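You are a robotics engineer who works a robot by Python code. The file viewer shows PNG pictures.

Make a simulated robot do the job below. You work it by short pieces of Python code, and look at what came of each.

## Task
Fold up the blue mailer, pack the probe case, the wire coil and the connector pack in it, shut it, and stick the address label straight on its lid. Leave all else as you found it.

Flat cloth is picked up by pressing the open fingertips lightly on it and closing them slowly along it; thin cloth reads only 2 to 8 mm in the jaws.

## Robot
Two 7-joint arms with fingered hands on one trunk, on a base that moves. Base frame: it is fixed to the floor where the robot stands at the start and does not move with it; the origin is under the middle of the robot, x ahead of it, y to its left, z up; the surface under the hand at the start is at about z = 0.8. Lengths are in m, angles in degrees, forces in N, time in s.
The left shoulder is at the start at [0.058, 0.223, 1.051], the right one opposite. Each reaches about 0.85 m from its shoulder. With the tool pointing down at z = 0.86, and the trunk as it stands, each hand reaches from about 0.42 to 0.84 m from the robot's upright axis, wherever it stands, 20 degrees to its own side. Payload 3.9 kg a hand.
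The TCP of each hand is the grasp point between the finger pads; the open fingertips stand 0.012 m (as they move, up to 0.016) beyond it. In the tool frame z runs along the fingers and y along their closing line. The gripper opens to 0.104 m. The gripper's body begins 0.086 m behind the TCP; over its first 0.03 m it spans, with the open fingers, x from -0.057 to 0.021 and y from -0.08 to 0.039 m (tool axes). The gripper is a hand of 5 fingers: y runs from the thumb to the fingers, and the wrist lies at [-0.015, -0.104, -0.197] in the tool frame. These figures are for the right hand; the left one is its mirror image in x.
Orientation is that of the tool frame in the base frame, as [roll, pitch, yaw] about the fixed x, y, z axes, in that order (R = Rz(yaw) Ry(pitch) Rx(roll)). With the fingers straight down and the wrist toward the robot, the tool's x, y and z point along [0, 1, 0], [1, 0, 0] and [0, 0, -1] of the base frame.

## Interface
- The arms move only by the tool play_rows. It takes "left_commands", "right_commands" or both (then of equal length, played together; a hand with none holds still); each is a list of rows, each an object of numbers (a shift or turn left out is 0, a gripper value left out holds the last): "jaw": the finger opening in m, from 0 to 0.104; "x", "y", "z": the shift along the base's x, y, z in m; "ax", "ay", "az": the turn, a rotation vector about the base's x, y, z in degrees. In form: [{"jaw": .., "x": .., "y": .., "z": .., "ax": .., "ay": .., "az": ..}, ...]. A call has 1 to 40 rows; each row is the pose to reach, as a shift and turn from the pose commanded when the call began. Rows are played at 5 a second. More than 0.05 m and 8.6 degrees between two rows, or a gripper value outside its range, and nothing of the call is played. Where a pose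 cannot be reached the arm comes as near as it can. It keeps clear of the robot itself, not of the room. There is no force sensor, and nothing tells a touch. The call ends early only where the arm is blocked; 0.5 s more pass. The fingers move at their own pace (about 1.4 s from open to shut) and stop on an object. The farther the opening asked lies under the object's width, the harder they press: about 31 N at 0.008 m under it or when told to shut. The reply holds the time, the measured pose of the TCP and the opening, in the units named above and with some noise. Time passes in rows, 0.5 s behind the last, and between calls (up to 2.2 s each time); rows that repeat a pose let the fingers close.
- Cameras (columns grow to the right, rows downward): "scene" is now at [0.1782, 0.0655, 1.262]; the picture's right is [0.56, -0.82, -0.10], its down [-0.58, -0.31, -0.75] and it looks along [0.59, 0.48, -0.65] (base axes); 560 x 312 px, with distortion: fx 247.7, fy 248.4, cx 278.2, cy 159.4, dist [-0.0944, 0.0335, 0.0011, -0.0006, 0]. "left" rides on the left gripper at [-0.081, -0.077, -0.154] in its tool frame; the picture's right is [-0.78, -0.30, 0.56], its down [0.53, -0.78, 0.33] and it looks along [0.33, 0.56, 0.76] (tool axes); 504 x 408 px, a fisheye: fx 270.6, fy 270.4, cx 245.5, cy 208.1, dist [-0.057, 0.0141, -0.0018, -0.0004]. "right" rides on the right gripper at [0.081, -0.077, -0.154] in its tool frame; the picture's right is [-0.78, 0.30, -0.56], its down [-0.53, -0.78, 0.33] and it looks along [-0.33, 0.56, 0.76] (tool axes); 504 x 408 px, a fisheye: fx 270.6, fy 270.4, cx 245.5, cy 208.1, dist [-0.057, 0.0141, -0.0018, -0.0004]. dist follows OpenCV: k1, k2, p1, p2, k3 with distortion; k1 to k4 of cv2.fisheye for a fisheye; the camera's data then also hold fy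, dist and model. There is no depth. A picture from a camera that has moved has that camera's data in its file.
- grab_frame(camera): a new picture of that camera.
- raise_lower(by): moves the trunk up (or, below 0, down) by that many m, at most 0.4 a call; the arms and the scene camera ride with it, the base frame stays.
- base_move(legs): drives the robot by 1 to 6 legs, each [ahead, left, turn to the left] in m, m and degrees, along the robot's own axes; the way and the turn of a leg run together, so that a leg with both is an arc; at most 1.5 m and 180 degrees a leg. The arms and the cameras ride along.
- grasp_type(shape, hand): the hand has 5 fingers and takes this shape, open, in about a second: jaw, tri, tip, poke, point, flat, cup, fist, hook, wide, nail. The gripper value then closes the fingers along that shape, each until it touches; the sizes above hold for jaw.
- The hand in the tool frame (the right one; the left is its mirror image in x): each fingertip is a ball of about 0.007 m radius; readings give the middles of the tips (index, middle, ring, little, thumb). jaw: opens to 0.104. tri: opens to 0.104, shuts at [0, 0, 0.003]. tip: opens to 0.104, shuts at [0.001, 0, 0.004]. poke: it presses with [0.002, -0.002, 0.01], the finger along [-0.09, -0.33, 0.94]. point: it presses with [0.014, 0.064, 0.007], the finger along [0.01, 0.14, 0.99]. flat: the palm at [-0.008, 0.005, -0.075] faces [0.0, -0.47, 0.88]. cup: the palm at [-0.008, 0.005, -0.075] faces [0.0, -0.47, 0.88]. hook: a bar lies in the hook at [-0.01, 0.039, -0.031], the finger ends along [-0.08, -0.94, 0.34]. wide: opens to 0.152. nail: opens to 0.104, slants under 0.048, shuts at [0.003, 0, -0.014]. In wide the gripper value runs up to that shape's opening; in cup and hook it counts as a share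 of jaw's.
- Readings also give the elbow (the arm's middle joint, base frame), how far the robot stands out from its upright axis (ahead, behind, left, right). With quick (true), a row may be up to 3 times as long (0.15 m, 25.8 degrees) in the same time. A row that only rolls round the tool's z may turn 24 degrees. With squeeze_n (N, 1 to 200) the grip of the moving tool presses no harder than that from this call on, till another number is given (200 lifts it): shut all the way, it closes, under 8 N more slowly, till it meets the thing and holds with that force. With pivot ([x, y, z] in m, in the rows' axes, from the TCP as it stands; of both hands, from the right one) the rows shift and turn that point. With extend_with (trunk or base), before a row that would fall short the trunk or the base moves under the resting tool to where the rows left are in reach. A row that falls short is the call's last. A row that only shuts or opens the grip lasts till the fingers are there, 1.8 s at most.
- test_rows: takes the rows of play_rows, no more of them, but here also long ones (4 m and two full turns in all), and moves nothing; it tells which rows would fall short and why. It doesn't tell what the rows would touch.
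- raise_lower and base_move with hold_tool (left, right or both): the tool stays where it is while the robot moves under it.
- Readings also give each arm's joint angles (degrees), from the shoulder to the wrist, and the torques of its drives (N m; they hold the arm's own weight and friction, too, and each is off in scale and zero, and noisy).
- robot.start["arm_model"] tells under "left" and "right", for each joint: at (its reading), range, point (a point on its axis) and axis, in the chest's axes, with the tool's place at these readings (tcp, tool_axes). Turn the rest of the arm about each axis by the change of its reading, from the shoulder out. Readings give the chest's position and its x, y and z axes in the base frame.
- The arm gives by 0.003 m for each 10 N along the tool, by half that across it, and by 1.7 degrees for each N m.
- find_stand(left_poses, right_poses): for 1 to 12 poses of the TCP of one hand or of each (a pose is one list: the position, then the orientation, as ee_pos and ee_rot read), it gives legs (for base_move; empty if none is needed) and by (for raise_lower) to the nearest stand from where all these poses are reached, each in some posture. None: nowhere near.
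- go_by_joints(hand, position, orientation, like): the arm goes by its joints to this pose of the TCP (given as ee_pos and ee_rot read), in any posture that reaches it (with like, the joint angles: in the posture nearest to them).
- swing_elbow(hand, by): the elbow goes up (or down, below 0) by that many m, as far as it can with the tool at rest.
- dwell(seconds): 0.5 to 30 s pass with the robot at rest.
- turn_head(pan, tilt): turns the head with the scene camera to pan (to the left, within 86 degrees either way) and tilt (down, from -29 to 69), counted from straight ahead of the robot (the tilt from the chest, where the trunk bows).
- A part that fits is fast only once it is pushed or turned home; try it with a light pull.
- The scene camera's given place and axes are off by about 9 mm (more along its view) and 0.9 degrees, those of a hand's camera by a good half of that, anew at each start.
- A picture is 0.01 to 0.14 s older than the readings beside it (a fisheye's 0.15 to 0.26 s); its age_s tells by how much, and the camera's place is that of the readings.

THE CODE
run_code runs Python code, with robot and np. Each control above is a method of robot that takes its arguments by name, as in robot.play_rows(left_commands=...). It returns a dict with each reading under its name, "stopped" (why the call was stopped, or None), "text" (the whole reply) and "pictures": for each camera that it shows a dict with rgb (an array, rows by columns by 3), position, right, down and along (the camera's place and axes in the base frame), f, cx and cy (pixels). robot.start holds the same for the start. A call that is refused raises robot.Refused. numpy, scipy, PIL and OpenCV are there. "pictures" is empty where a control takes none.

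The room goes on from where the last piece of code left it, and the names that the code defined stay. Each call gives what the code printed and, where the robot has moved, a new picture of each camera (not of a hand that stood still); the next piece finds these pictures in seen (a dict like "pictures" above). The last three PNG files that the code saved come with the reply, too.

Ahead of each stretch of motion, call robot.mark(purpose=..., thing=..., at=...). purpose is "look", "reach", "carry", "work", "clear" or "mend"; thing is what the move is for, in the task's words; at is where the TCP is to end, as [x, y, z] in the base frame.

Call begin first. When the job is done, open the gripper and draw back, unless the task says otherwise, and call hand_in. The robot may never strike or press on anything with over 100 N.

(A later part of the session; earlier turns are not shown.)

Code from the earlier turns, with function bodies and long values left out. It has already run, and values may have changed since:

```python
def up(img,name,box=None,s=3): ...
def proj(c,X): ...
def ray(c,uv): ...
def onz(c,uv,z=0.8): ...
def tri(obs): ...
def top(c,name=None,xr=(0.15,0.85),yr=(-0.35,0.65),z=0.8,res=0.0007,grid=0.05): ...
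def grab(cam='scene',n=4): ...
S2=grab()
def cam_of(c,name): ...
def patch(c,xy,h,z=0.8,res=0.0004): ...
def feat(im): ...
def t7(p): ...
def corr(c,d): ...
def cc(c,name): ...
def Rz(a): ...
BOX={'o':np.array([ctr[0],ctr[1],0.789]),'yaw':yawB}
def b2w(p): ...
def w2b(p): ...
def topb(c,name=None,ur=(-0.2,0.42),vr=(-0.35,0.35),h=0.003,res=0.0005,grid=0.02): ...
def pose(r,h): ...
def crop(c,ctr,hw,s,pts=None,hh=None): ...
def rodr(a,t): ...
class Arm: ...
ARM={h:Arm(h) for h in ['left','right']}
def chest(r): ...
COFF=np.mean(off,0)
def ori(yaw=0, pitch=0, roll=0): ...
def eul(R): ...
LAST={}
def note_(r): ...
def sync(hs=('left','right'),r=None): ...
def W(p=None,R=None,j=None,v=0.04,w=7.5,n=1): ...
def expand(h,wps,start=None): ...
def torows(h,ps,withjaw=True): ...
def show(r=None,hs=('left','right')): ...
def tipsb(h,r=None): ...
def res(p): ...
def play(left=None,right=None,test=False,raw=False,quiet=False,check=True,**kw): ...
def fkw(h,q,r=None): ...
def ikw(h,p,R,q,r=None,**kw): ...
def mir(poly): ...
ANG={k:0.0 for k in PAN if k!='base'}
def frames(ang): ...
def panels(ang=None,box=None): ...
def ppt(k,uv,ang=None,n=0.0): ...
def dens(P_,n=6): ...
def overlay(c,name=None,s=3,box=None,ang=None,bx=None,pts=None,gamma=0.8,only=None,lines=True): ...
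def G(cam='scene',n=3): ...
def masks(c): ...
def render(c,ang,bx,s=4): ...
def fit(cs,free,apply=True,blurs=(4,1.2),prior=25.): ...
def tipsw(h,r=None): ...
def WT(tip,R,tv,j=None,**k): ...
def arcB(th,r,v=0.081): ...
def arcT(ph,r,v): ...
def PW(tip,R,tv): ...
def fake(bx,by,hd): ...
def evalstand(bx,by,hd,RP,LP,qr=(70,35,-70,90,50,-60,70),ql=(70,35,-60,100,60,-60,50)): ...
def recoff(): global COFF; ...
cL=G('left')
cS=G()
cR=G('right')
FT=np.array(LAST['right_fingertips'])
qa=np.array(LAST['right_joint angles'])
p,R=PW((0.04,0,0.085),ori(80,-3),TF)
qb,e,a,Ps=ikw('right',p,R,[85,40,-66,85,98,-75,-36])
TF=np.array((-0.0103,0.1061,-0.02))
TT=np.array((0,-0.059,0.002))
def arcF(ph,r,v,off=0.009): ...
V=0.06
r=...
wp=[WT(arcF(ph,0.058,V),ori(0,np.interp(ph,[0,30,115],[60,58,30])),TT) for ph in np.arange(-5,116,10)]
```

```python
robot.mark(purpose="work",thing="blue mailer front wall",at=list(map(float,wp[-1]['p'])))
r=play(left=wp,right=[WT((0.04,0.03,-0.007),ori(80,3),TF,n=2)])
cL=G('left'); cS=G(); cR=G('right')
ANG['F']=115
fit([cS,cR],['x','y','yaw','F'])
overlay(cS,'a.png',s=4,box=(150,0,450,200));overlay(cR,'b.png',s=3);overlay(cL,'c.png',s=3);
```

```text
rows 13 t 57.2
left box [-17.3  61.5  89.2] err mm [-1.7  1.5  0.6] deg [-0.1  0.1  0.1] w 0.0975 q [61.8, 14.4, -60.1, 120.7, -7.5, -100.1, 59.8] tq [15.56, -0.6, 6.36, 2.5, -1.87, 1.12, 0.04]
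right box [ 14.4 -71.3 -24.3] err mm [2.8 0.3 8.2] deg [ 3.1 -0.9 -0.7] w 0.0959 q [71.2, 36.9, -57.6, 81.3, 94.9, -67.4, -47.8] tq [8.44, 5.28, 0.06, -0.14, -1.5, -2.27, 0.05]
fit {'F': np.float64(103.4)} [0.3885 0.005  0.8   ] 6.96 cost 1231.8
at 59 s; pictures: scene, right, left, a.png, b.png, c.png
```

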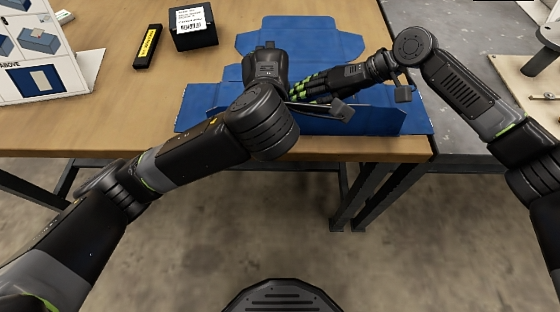

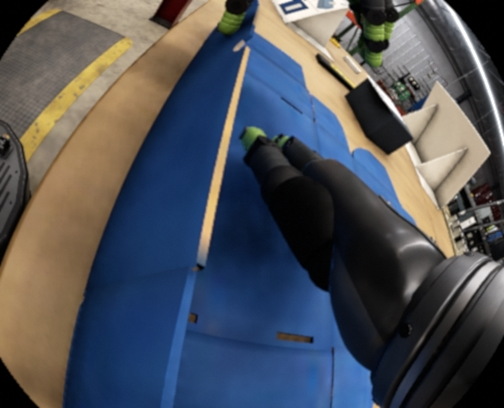

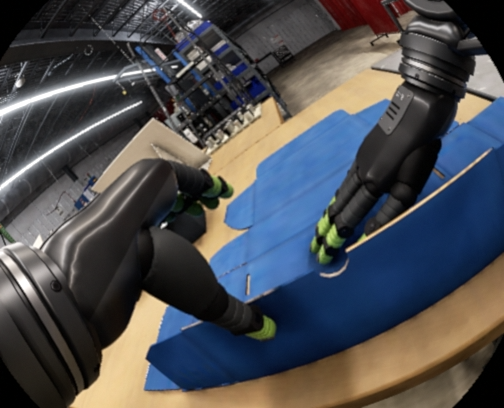

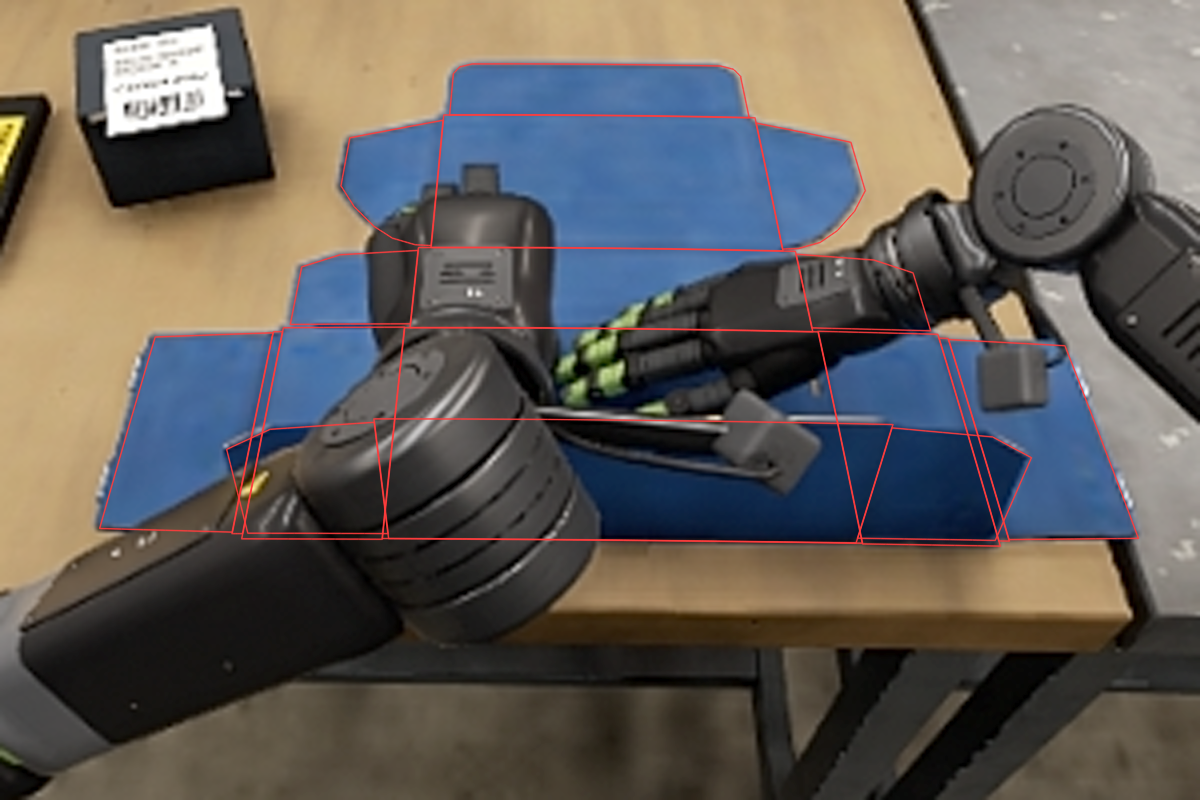

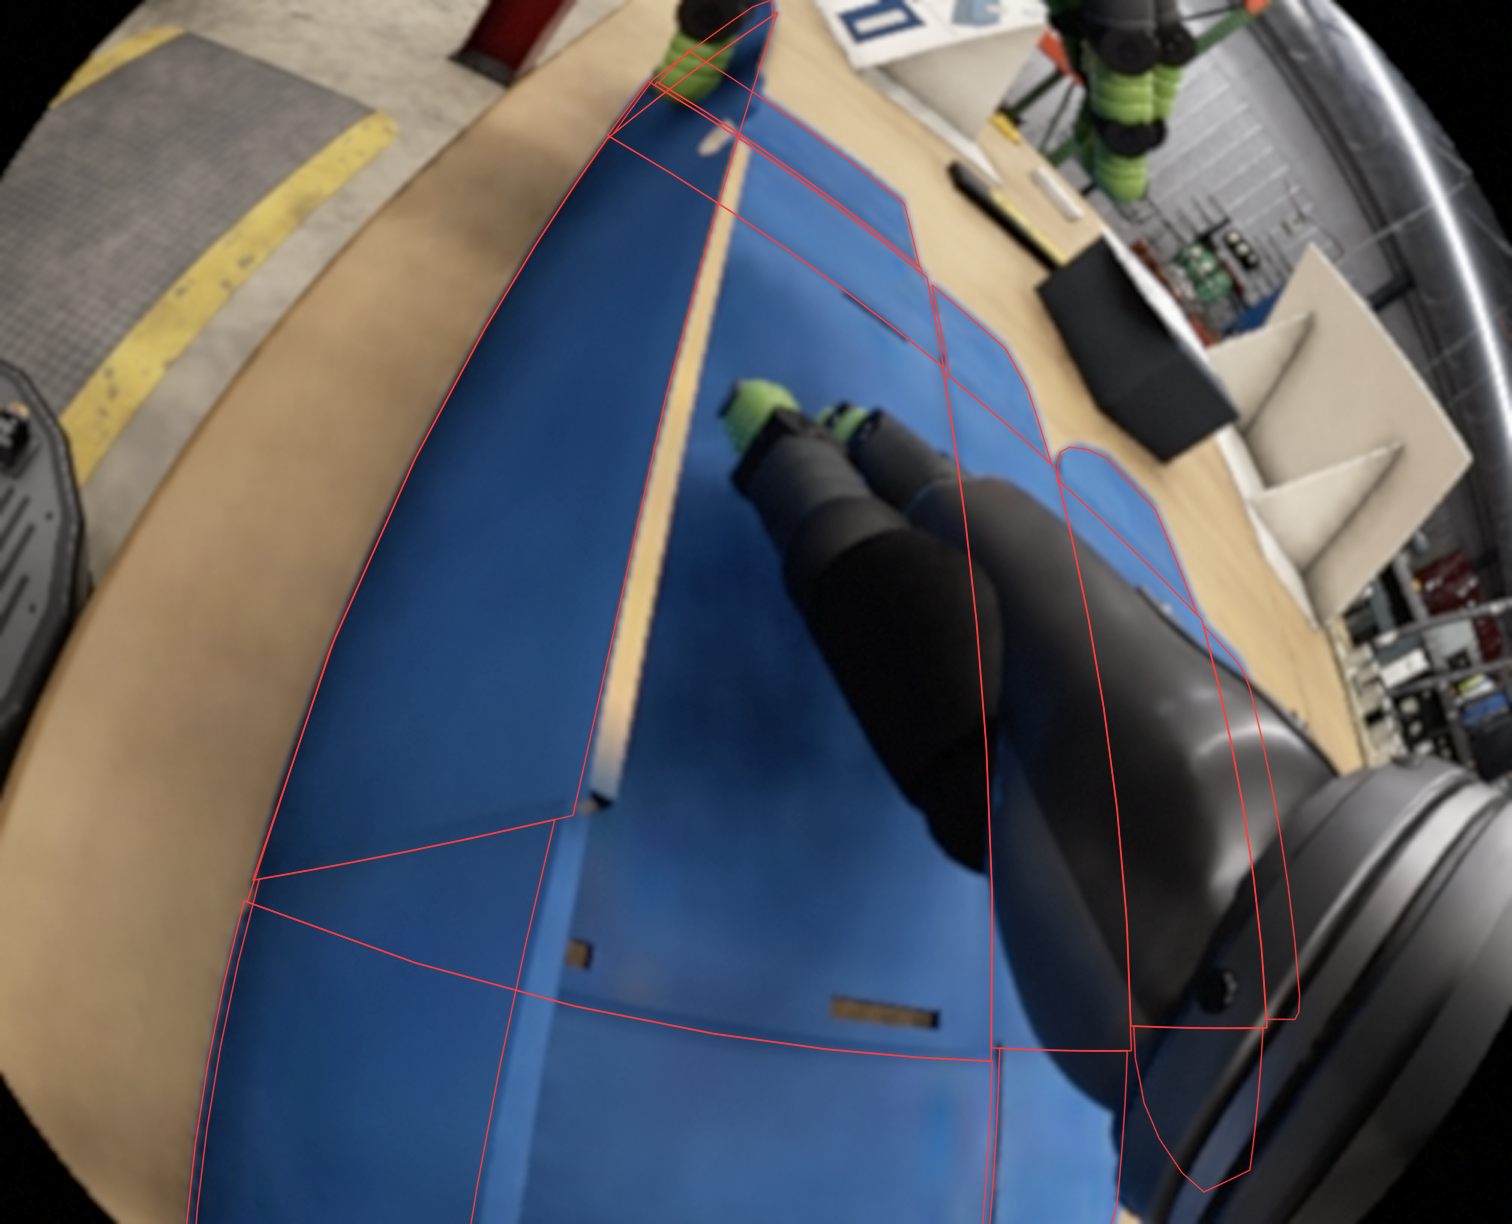

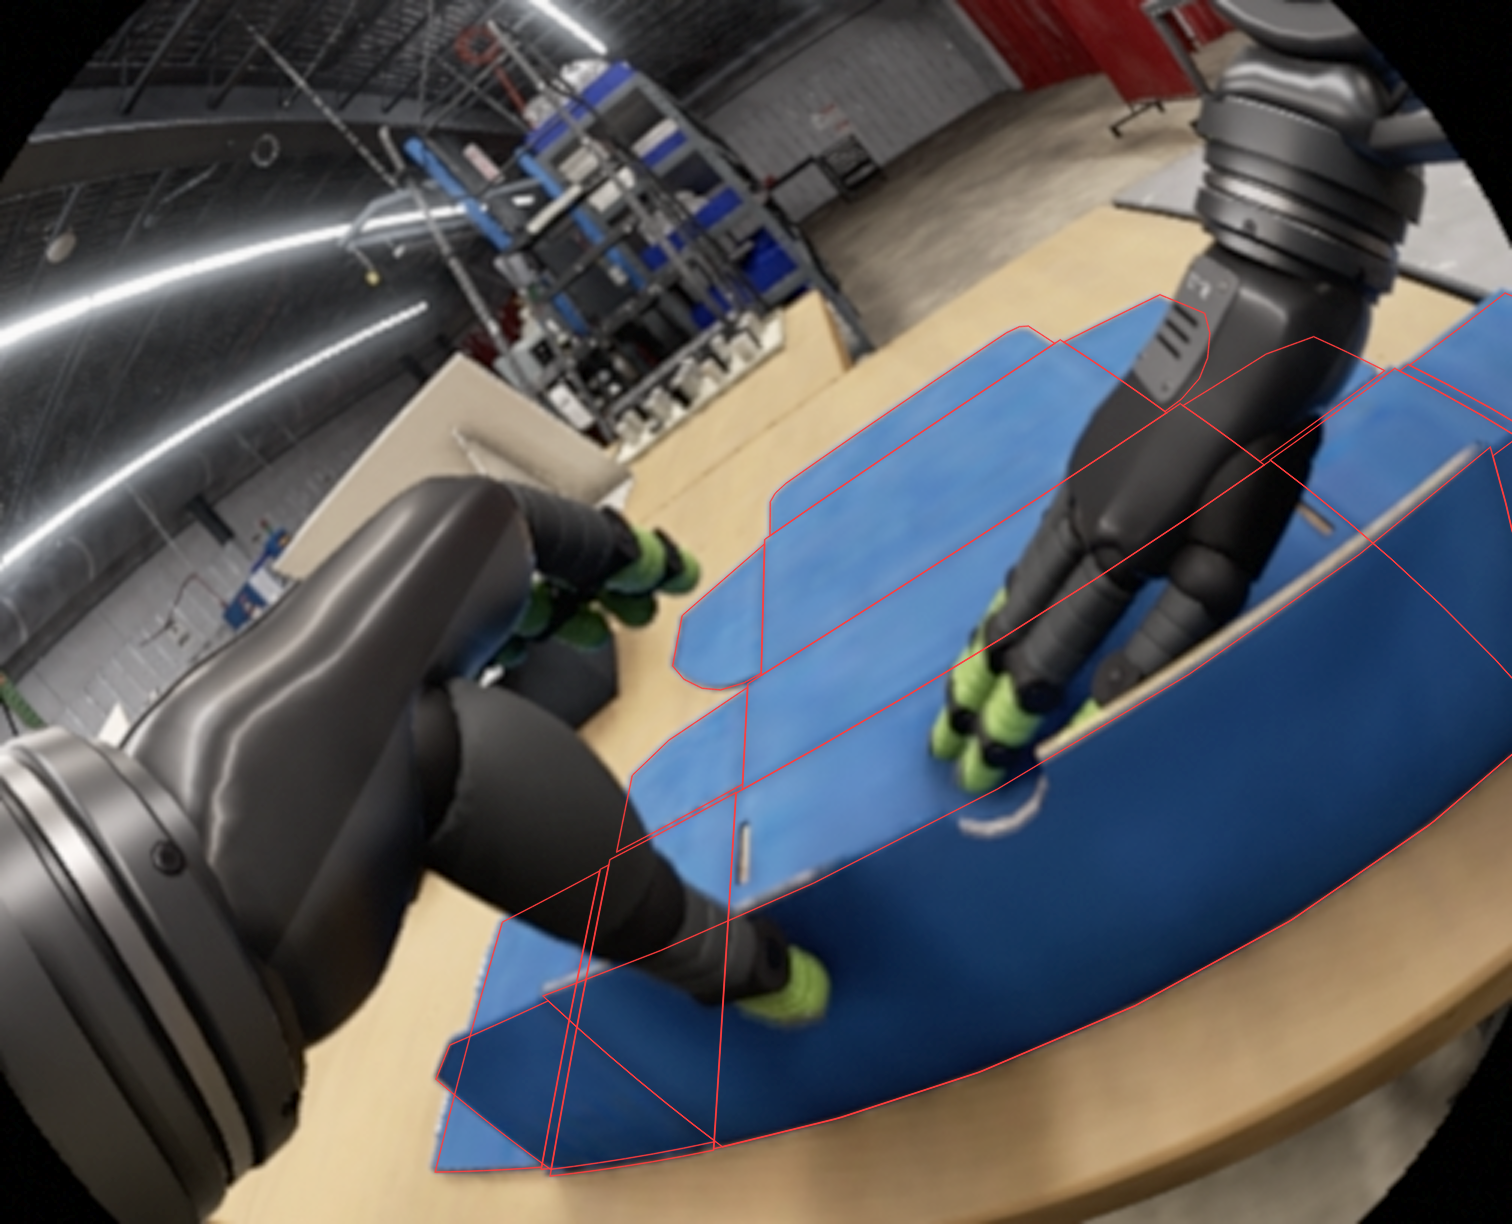

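```python
print(tipsb('left')[4], LAST['left_fingertips'][4])
TQ_load=np.array(LAST['left_joint torques'])
robot.mark(purpose="work",thing="blue mailer front wall",at=list(map(float,WT(arcF(50,0.058,V),ori(0,40),TT)['p'])))
r=play(left=[WT(arcF(ph,0.058,V),ori(0,np.interp(ph,[50,115],[40,30])),TT) for ph in (95,80,65,50)])
cL=G('left'); cS=G(); cR=G('right')
ANG['F']=70
fit([cS,cR,cL],['x','y','yaw','F'])
overlay(cS,'a.png',s=4,box=(150,0,450,200));overlay(cR,'b.png',s=2);overlay(cL,'c.png',s=2);
```

```text
[-0.0764  0.0631  0.0576] [0.0007, -0.0608, 0.0015]
rows 4 t 60.8
left box [-81.3  64.2  78.6] err mm [ 1.   4.2 -0.5] deg [ 0.  -0.2  0.2] w 0.1024 q [55.6, 17.6, -71.4, 131.2, -26.0, -101.6, 64.1] tq [11.15, -0.6, 4.09, 4.09, -0.86, 0.62, -0.16]
fit {'F': np.float64(69.8)} [0.3893 0.0061 0.8   ] 6.73 cost 1698.0
at 61 s; pictures: scene, left, a.png, b.png, c.png
```

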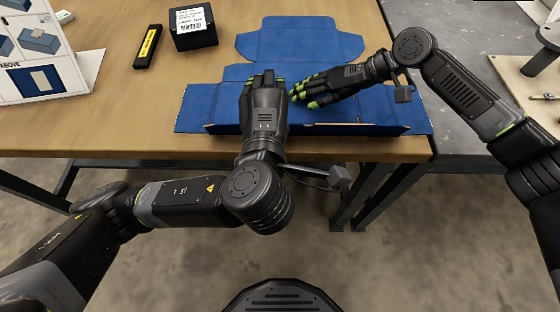

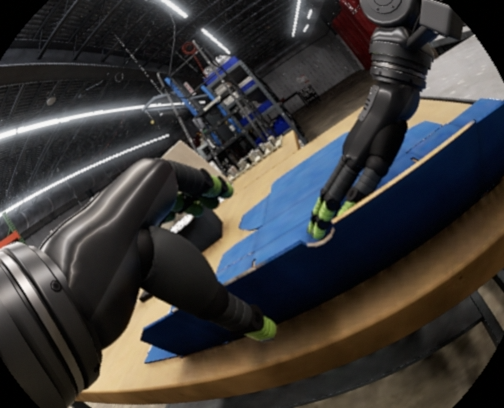

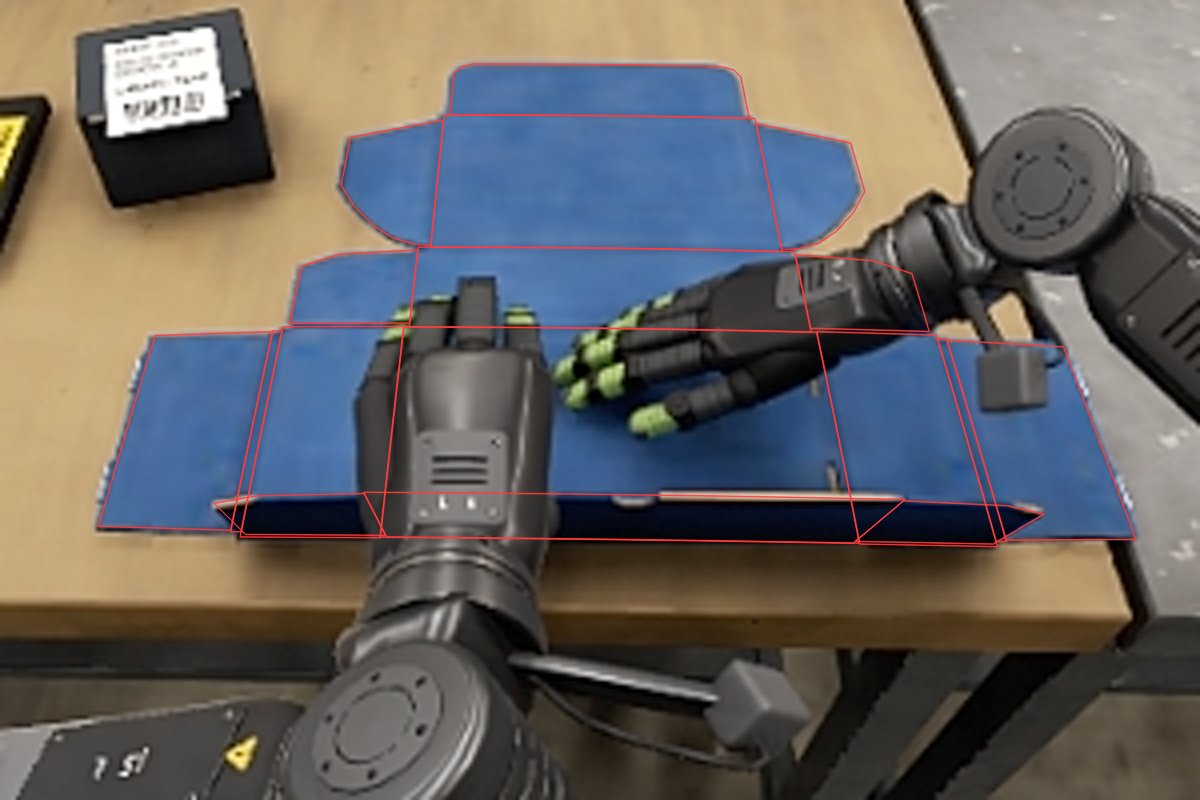

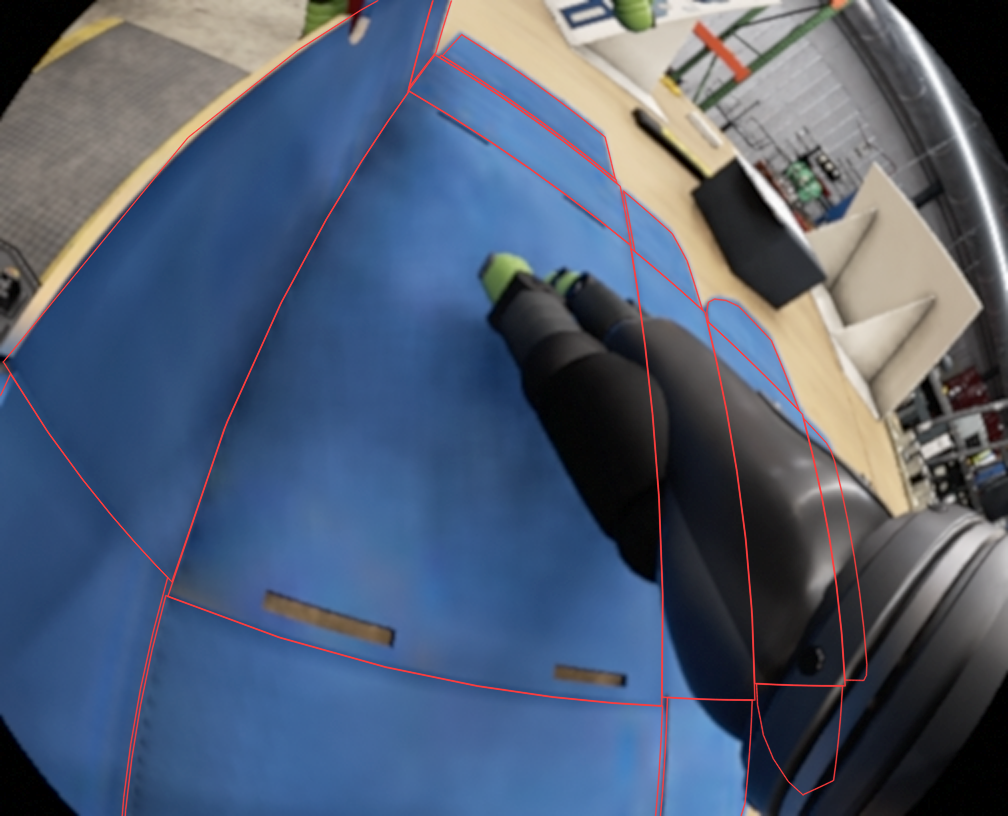

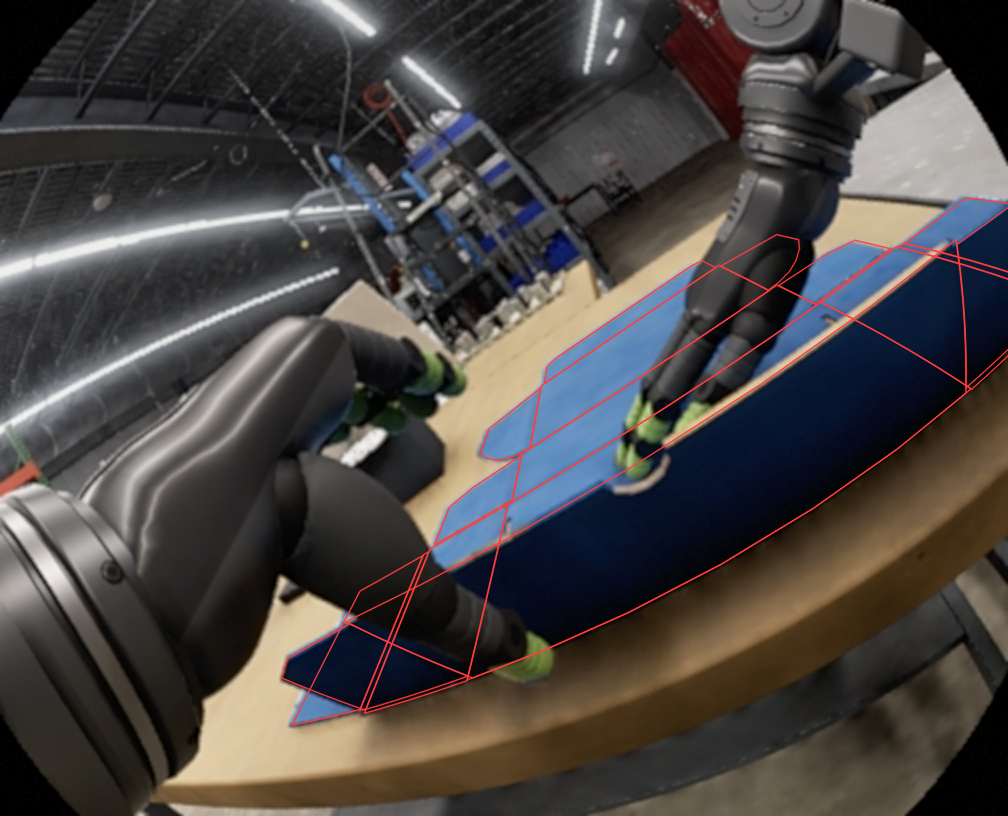

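```python
BOX['o'][:2]=[0.3887,0.0056]; BOX['yaw']=np.radians(6.85)
V=0.035
r=play(right=[WT((0.035,0.03,0.018),ori(80,3),TF,n=1),WT((0.062,0.04,0.018),ori(86,3),TF,n=1),WT((0.062,0.04,-0.007),ori(86,3),TF,n=3)],left=[WT(arcF(55,0.062,V),ori(0,40),TT,n=2)],quiet=True)
wp=[WT(arcF(ph,0.062,V),ori(0,np.interp(ph,[55,133],[40,25])),TT) for ph in (70,85,100,112,124,133)]
robot.mark(purpose="work",thing="blue mailer front wall",at=list(map(float,wp[-1]['p'])))
r=play(left=wp)
cL=G('left',2); cS=G('scene',2); cR=G('right',2)
ANG['F']=125
fit([cS,cR,cL],['x','y','yaw','F']); print(tipsb('left')[4])
overlay(cR,'a.png',s=2);
r=play(left=[WT(arcF(ph,0.062,V),ori(0,np.interp(ph,[55,133],[40,25])),TT) for ph in (115,95,72)])
cL=G('left'); cS=G(); cR=G('right')
ANG['F']=90
fit([cS,cR,cL],['x','y','yaw','F'])
overlay(cS,'b.png',s=4,box=(150,0,450,200));overlay(cR,'c.png',s=2);
```

```text
rows 6 t 64.1
left box [ 4.8 38.3 79. ] err mm [-1.5  3.3 -0.2] deg [-0.2  0.4  0.2] w 0.1001 q [64.2, 9.8, -57.9, 110.5, -2.0, -96.7, 57.9] tq [13.28, -0.34, 4.59, 2.62, -0.93, 0.75, -0.13]
fit {'F': np.float64(103.6)} [0.4124 0.0138 0.8   ] 6.5 cost 1818.1
[-0.0773  0.0329  0.0525]
rows 3 t 65.7
left box [-62.6  38.7  93.2] err mm [ 1.   3.7 -0.9] deg [-0.3  0.2  0.3] w 0.0995 q [60.1, 13.3, -65.1, 122.7, -16.8, -98.6, 61.7] tq [12.93, -1.86, 4.48, 3.79, -1.0, 0.45, -0.12]
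fit {'F': np.float64(75.5)} [0.4156 0.014  0.8   ] 6.06 cost 1689.5
at 66 s; pictures: scene, right, left, a.png, b.png, c.png
```

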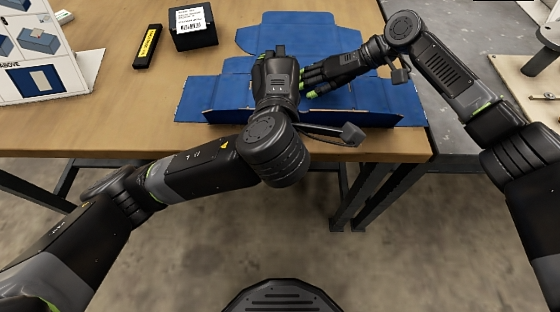

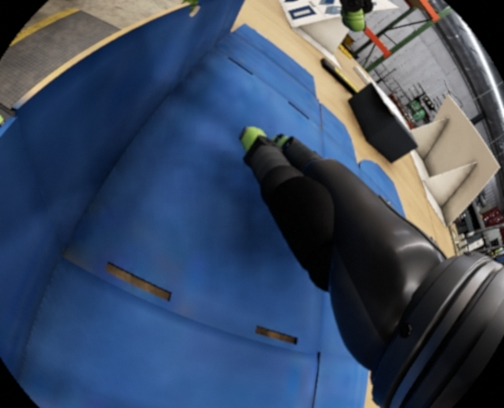

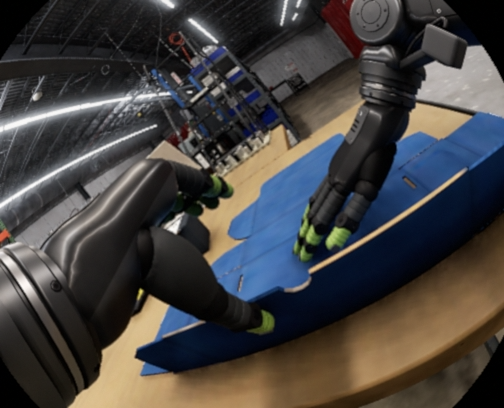

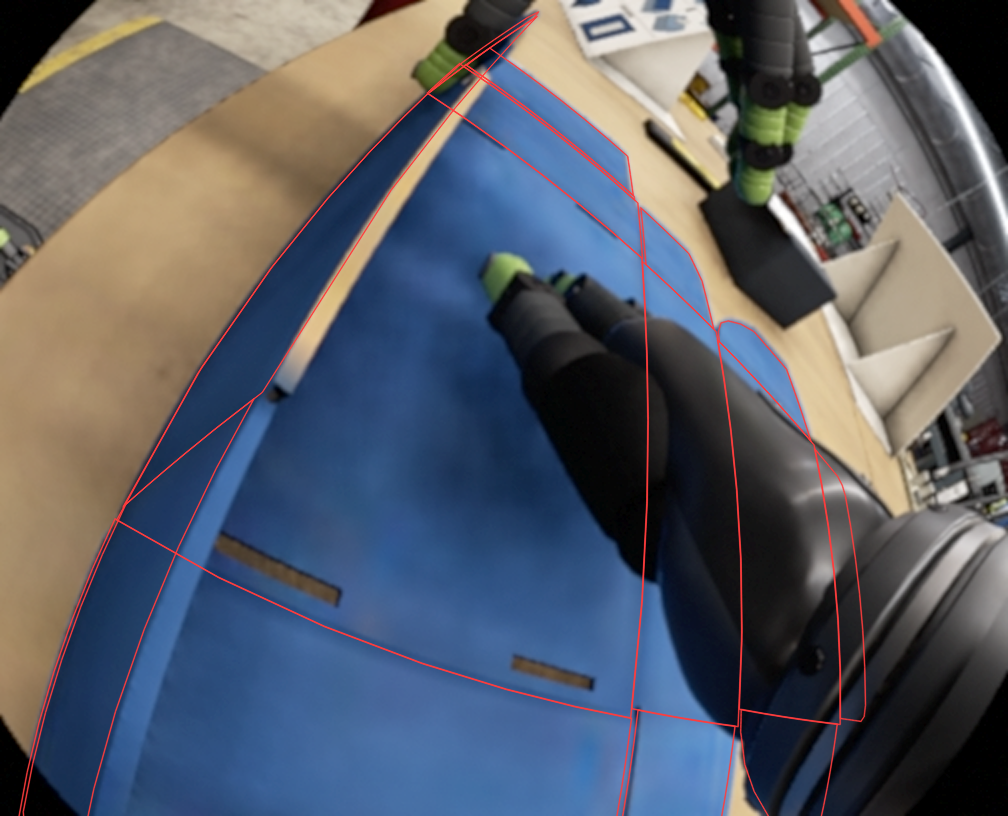

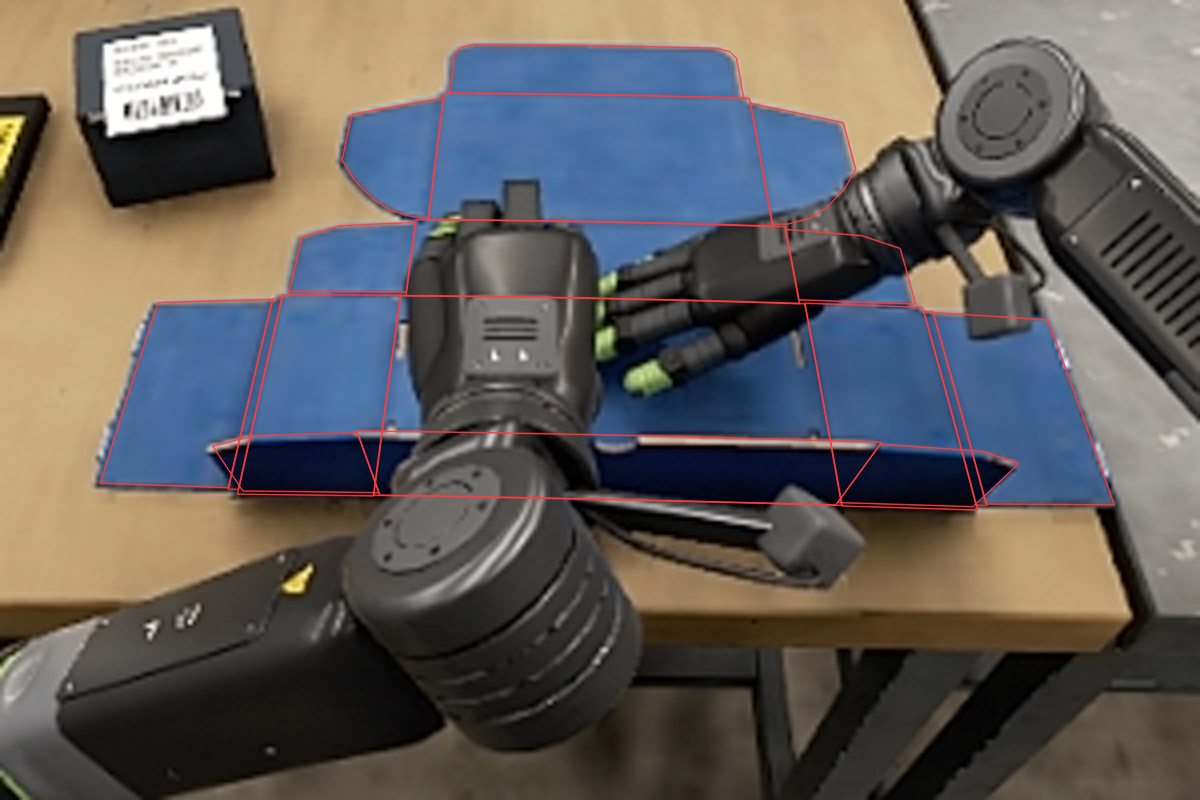

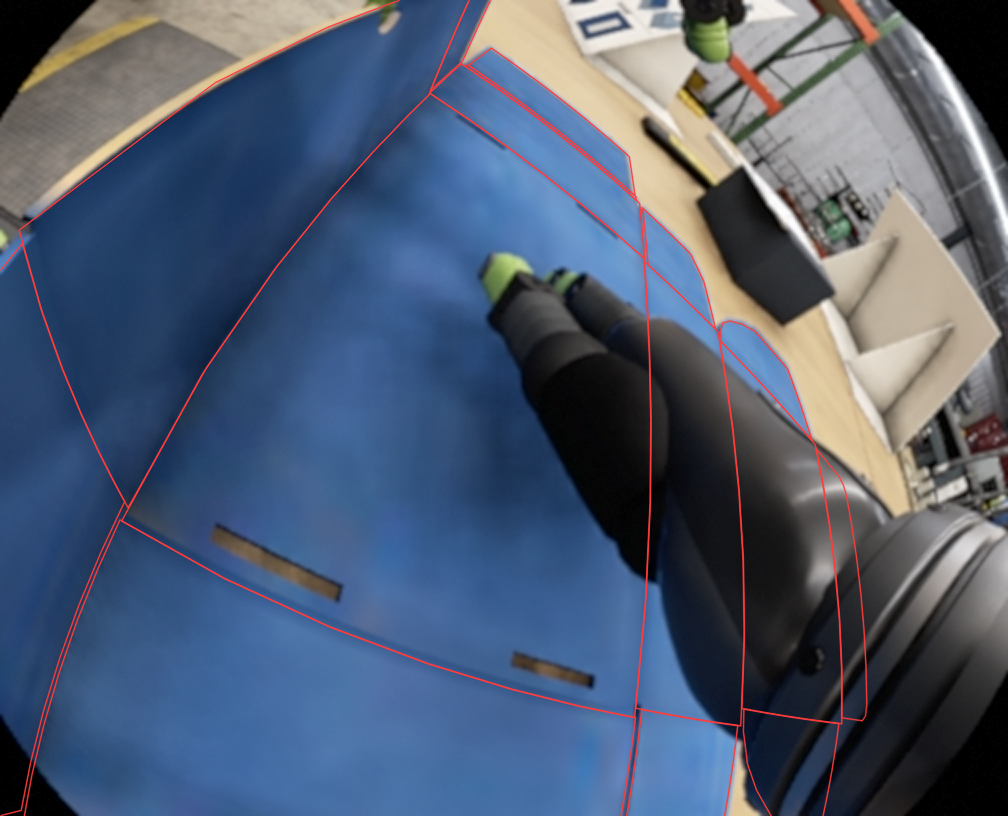

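```python
BOX['o'][:2]=[0.4150,0.0138]; BOX['yaw']=np.radians(6.2)
print(tipsb('right'),LAST['right_fingertips'])
V=0.035
wp=[WT(arcF(ph,0.062,V),ori(0,np.interp(ph,[55,133],[40,25])),TT) for ph in (70,88,103,115,124)]
robot.mark(purpose="work",thing="blue mailer front wall",at=list(map(float,wp[-1]['p'])))
r=play(left=wp)
cL=G('left',2); cS=G('scene',2); cR=G('right',2)
ANG['F']=120
fit([cS,cR,cL],['x','y','yaw','F']); print(tipsb('left')[4])
overlay(cR,'a.png',s=2);
r=play(left=[WT(arcF(ph,0.062,V),ori(0,np.interp(ph,[55,133],[40,25])),TT) for ph in (108,90,72)])
cL=G('left'); cS=G(); cR=G('right')
ANG['F']=90
fit([cS,cR,cL],['x','y','yaw','F'])
overlay(cS,'b.png',s=4,box=(150,0,450,200));overlay(cR,'c.png',s=2);
```

```text
[[ 0.0138  0.0243  0.0111]
 [ 0.0385  0.0336  0.0073]
 [ 0.0584  0.0215  0.0103]
 [ 0.0797 -0.0041  0.0178]
 [-0.0174 -0.0163  0.0286]] [[0.0126, 0.0968, -0.0248], [-0.0115, 0.1073, -0.0199], [-0.0321, 0.0969, -0.024], [-0.0551, 0.0737, -0.0339], [0.0409, 0.0562, -0.0466]]
rows 5 t 67.2
left box [-5.4 38.6 84.9] err mm [-2.4  3.6 -0.9] deg [0.1 0.1 0. ] w 0.0972 q [65.3, 11.1, -57.8, 108.7, -1.6, -92.8, 57.5] tq [15.58, -0.11, 5.81, 2.41, -1.81, 1.09, 0.0]
fit {'F': np.float64(119.6)} [0.4145 0.015  0.8   ] 6.05 cost 1278.4
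[-0.0619  0.0377  0.0562]
rows 3 t 68.9
left box [-63.3  38.8  93.2] err mm [ 0.3  3.8 -0.9] deg [-0.4  0.   0.5] w 0.0972 q [59.4, 13.6, -64.0, 122.9, -16.7, -97.6, 60.8] tq [12.04, -1.97, 4.38, 3.92, -0.87, 0.54, -0.16]
fit {'F': np.float64(82.7)} [0.4145 0.0129 0.8   ] 6.02 cost 1560.7
at 74 s; pictures: scene, left, a.png, b.png, c.png
```

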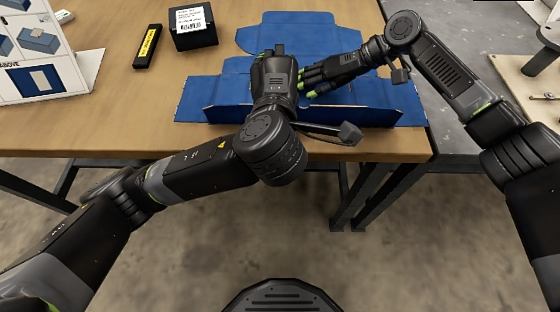

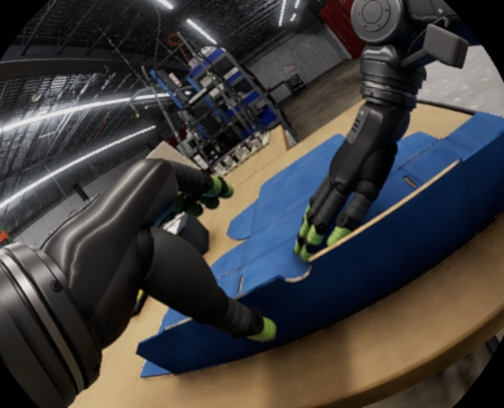

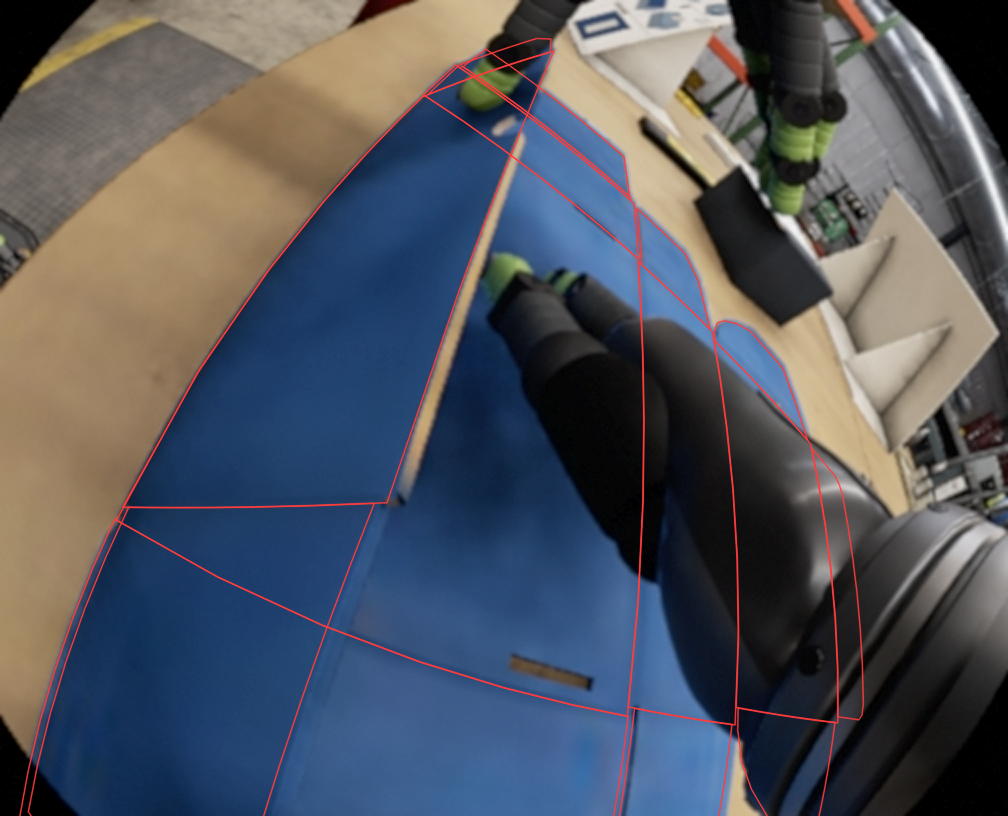

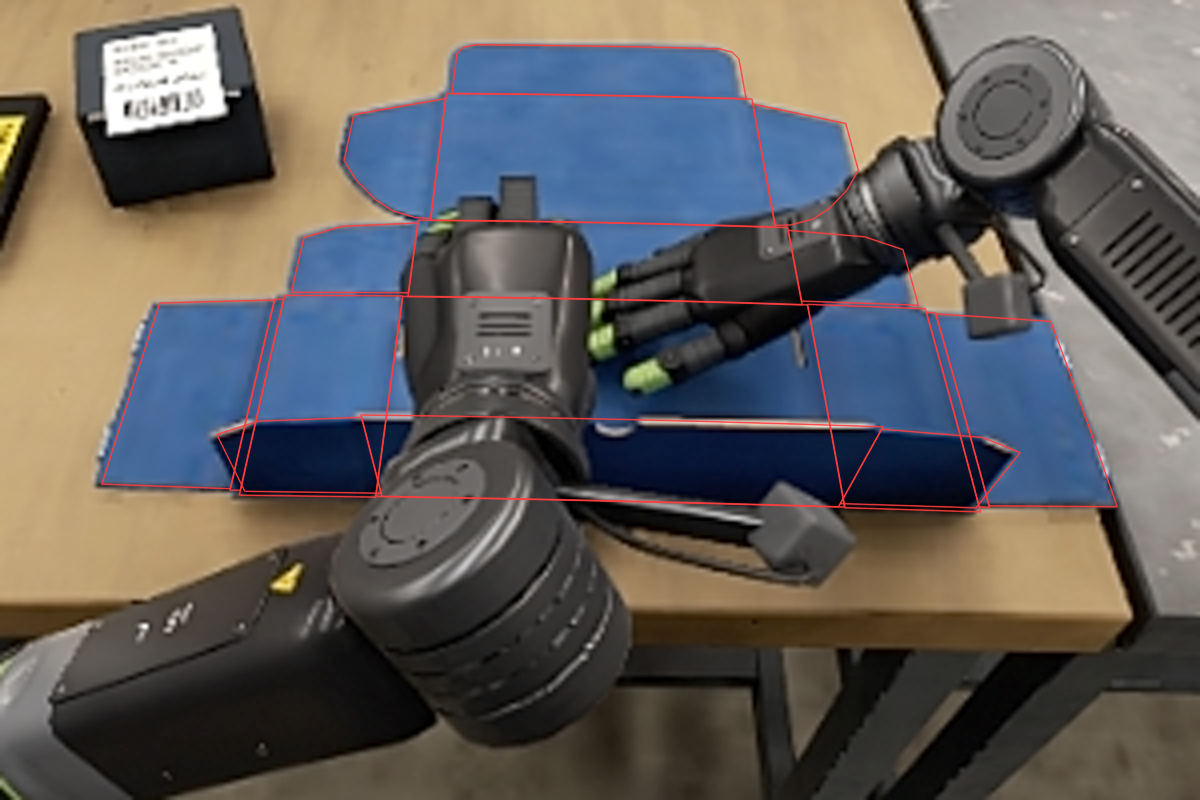

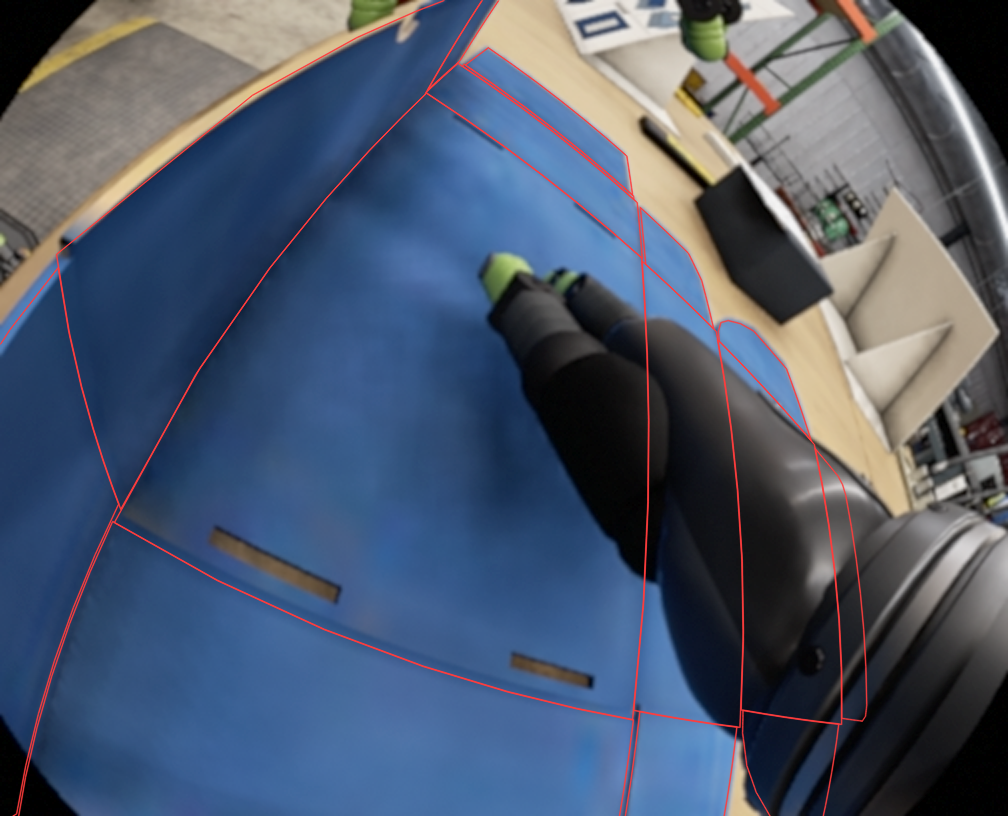

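```python
BOX['o'][:2]=[0.4145,0.0142]; BOX['yaw']=np.radians(6.05)
wp=[WT(arcF(ph,0.062,V),ori(0,np.interp(ph,[55,133],[40,25])),TT) for ph in (90,108,122,133.5)]
robot.mark(purpose="work",thing="blue mailer front wall",at=list(map(float,wp[-1]['p'])))
r=play(left=wp)
cL=G('left',1); cS=G('scene',1); cR=G('right',1)
ANG['F']=129
fit([cS,cR,cL],['x','y','yaw','F']); print(tipsb('left')[4])
r=play(left=[WT(arcF(ph,0.062,V),ori(0,np.interp(ph,[55,133],[40,25])),TT) for ph in (115,95)]+[WT((-0.125,V,0.085),ori(0,25),TT,n=2)])
cL=G('left'); cS=G(); cR=G('right')
ANG['F']=90
fit([cS,cR,cL],['x','y','yaw','F'])
overlay(cS,'a.png',s=3);overlay(cR,'b.png',s=2);
top(cc(S2,'scene'),'c.png',xr=(0.2,0.9),yr=(-0.8,0.0),res=0.0007);
```

```text
rows 4 t 76.4
left box [ 5.3 37.8 78.7] err mm [-1.5  2.8 -0.2] deg [-0.1  0.3  0.1] w 0.1025 q [65.6, 10.8, -56.9, 106.0, 0.4, -91.4, 56.8] tq [14.88, -0.6, 4.78, 2.87, -1.29, 1.22, 0.01]
fit {'F': np.float64(123.8)} [0.4138 0.0135 0.8   ] 6.08 cost 1185.8
[-0.0505  0.0396  0.0523]
rows 4 t 77.7
left box [-72.1  38.3 111. ] err mm [ 0.3  3.3 -0.7] deg [ 0.  -0.1  0.2] w 0.0982 q [65.0, 9.6, -57.7, 121.7, -1.4, -107.7, 57.0] tq [13.15, -1.06, 4.86, 2.99, -0.76, 0.52, -0.09]
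fit {'F': np.float64(87.8)} [0.4137 0.0128 0.8   ] 5.89 cost 1636.0
at 78 s; pictures: scene, left, a.png, b.png, c.png
```

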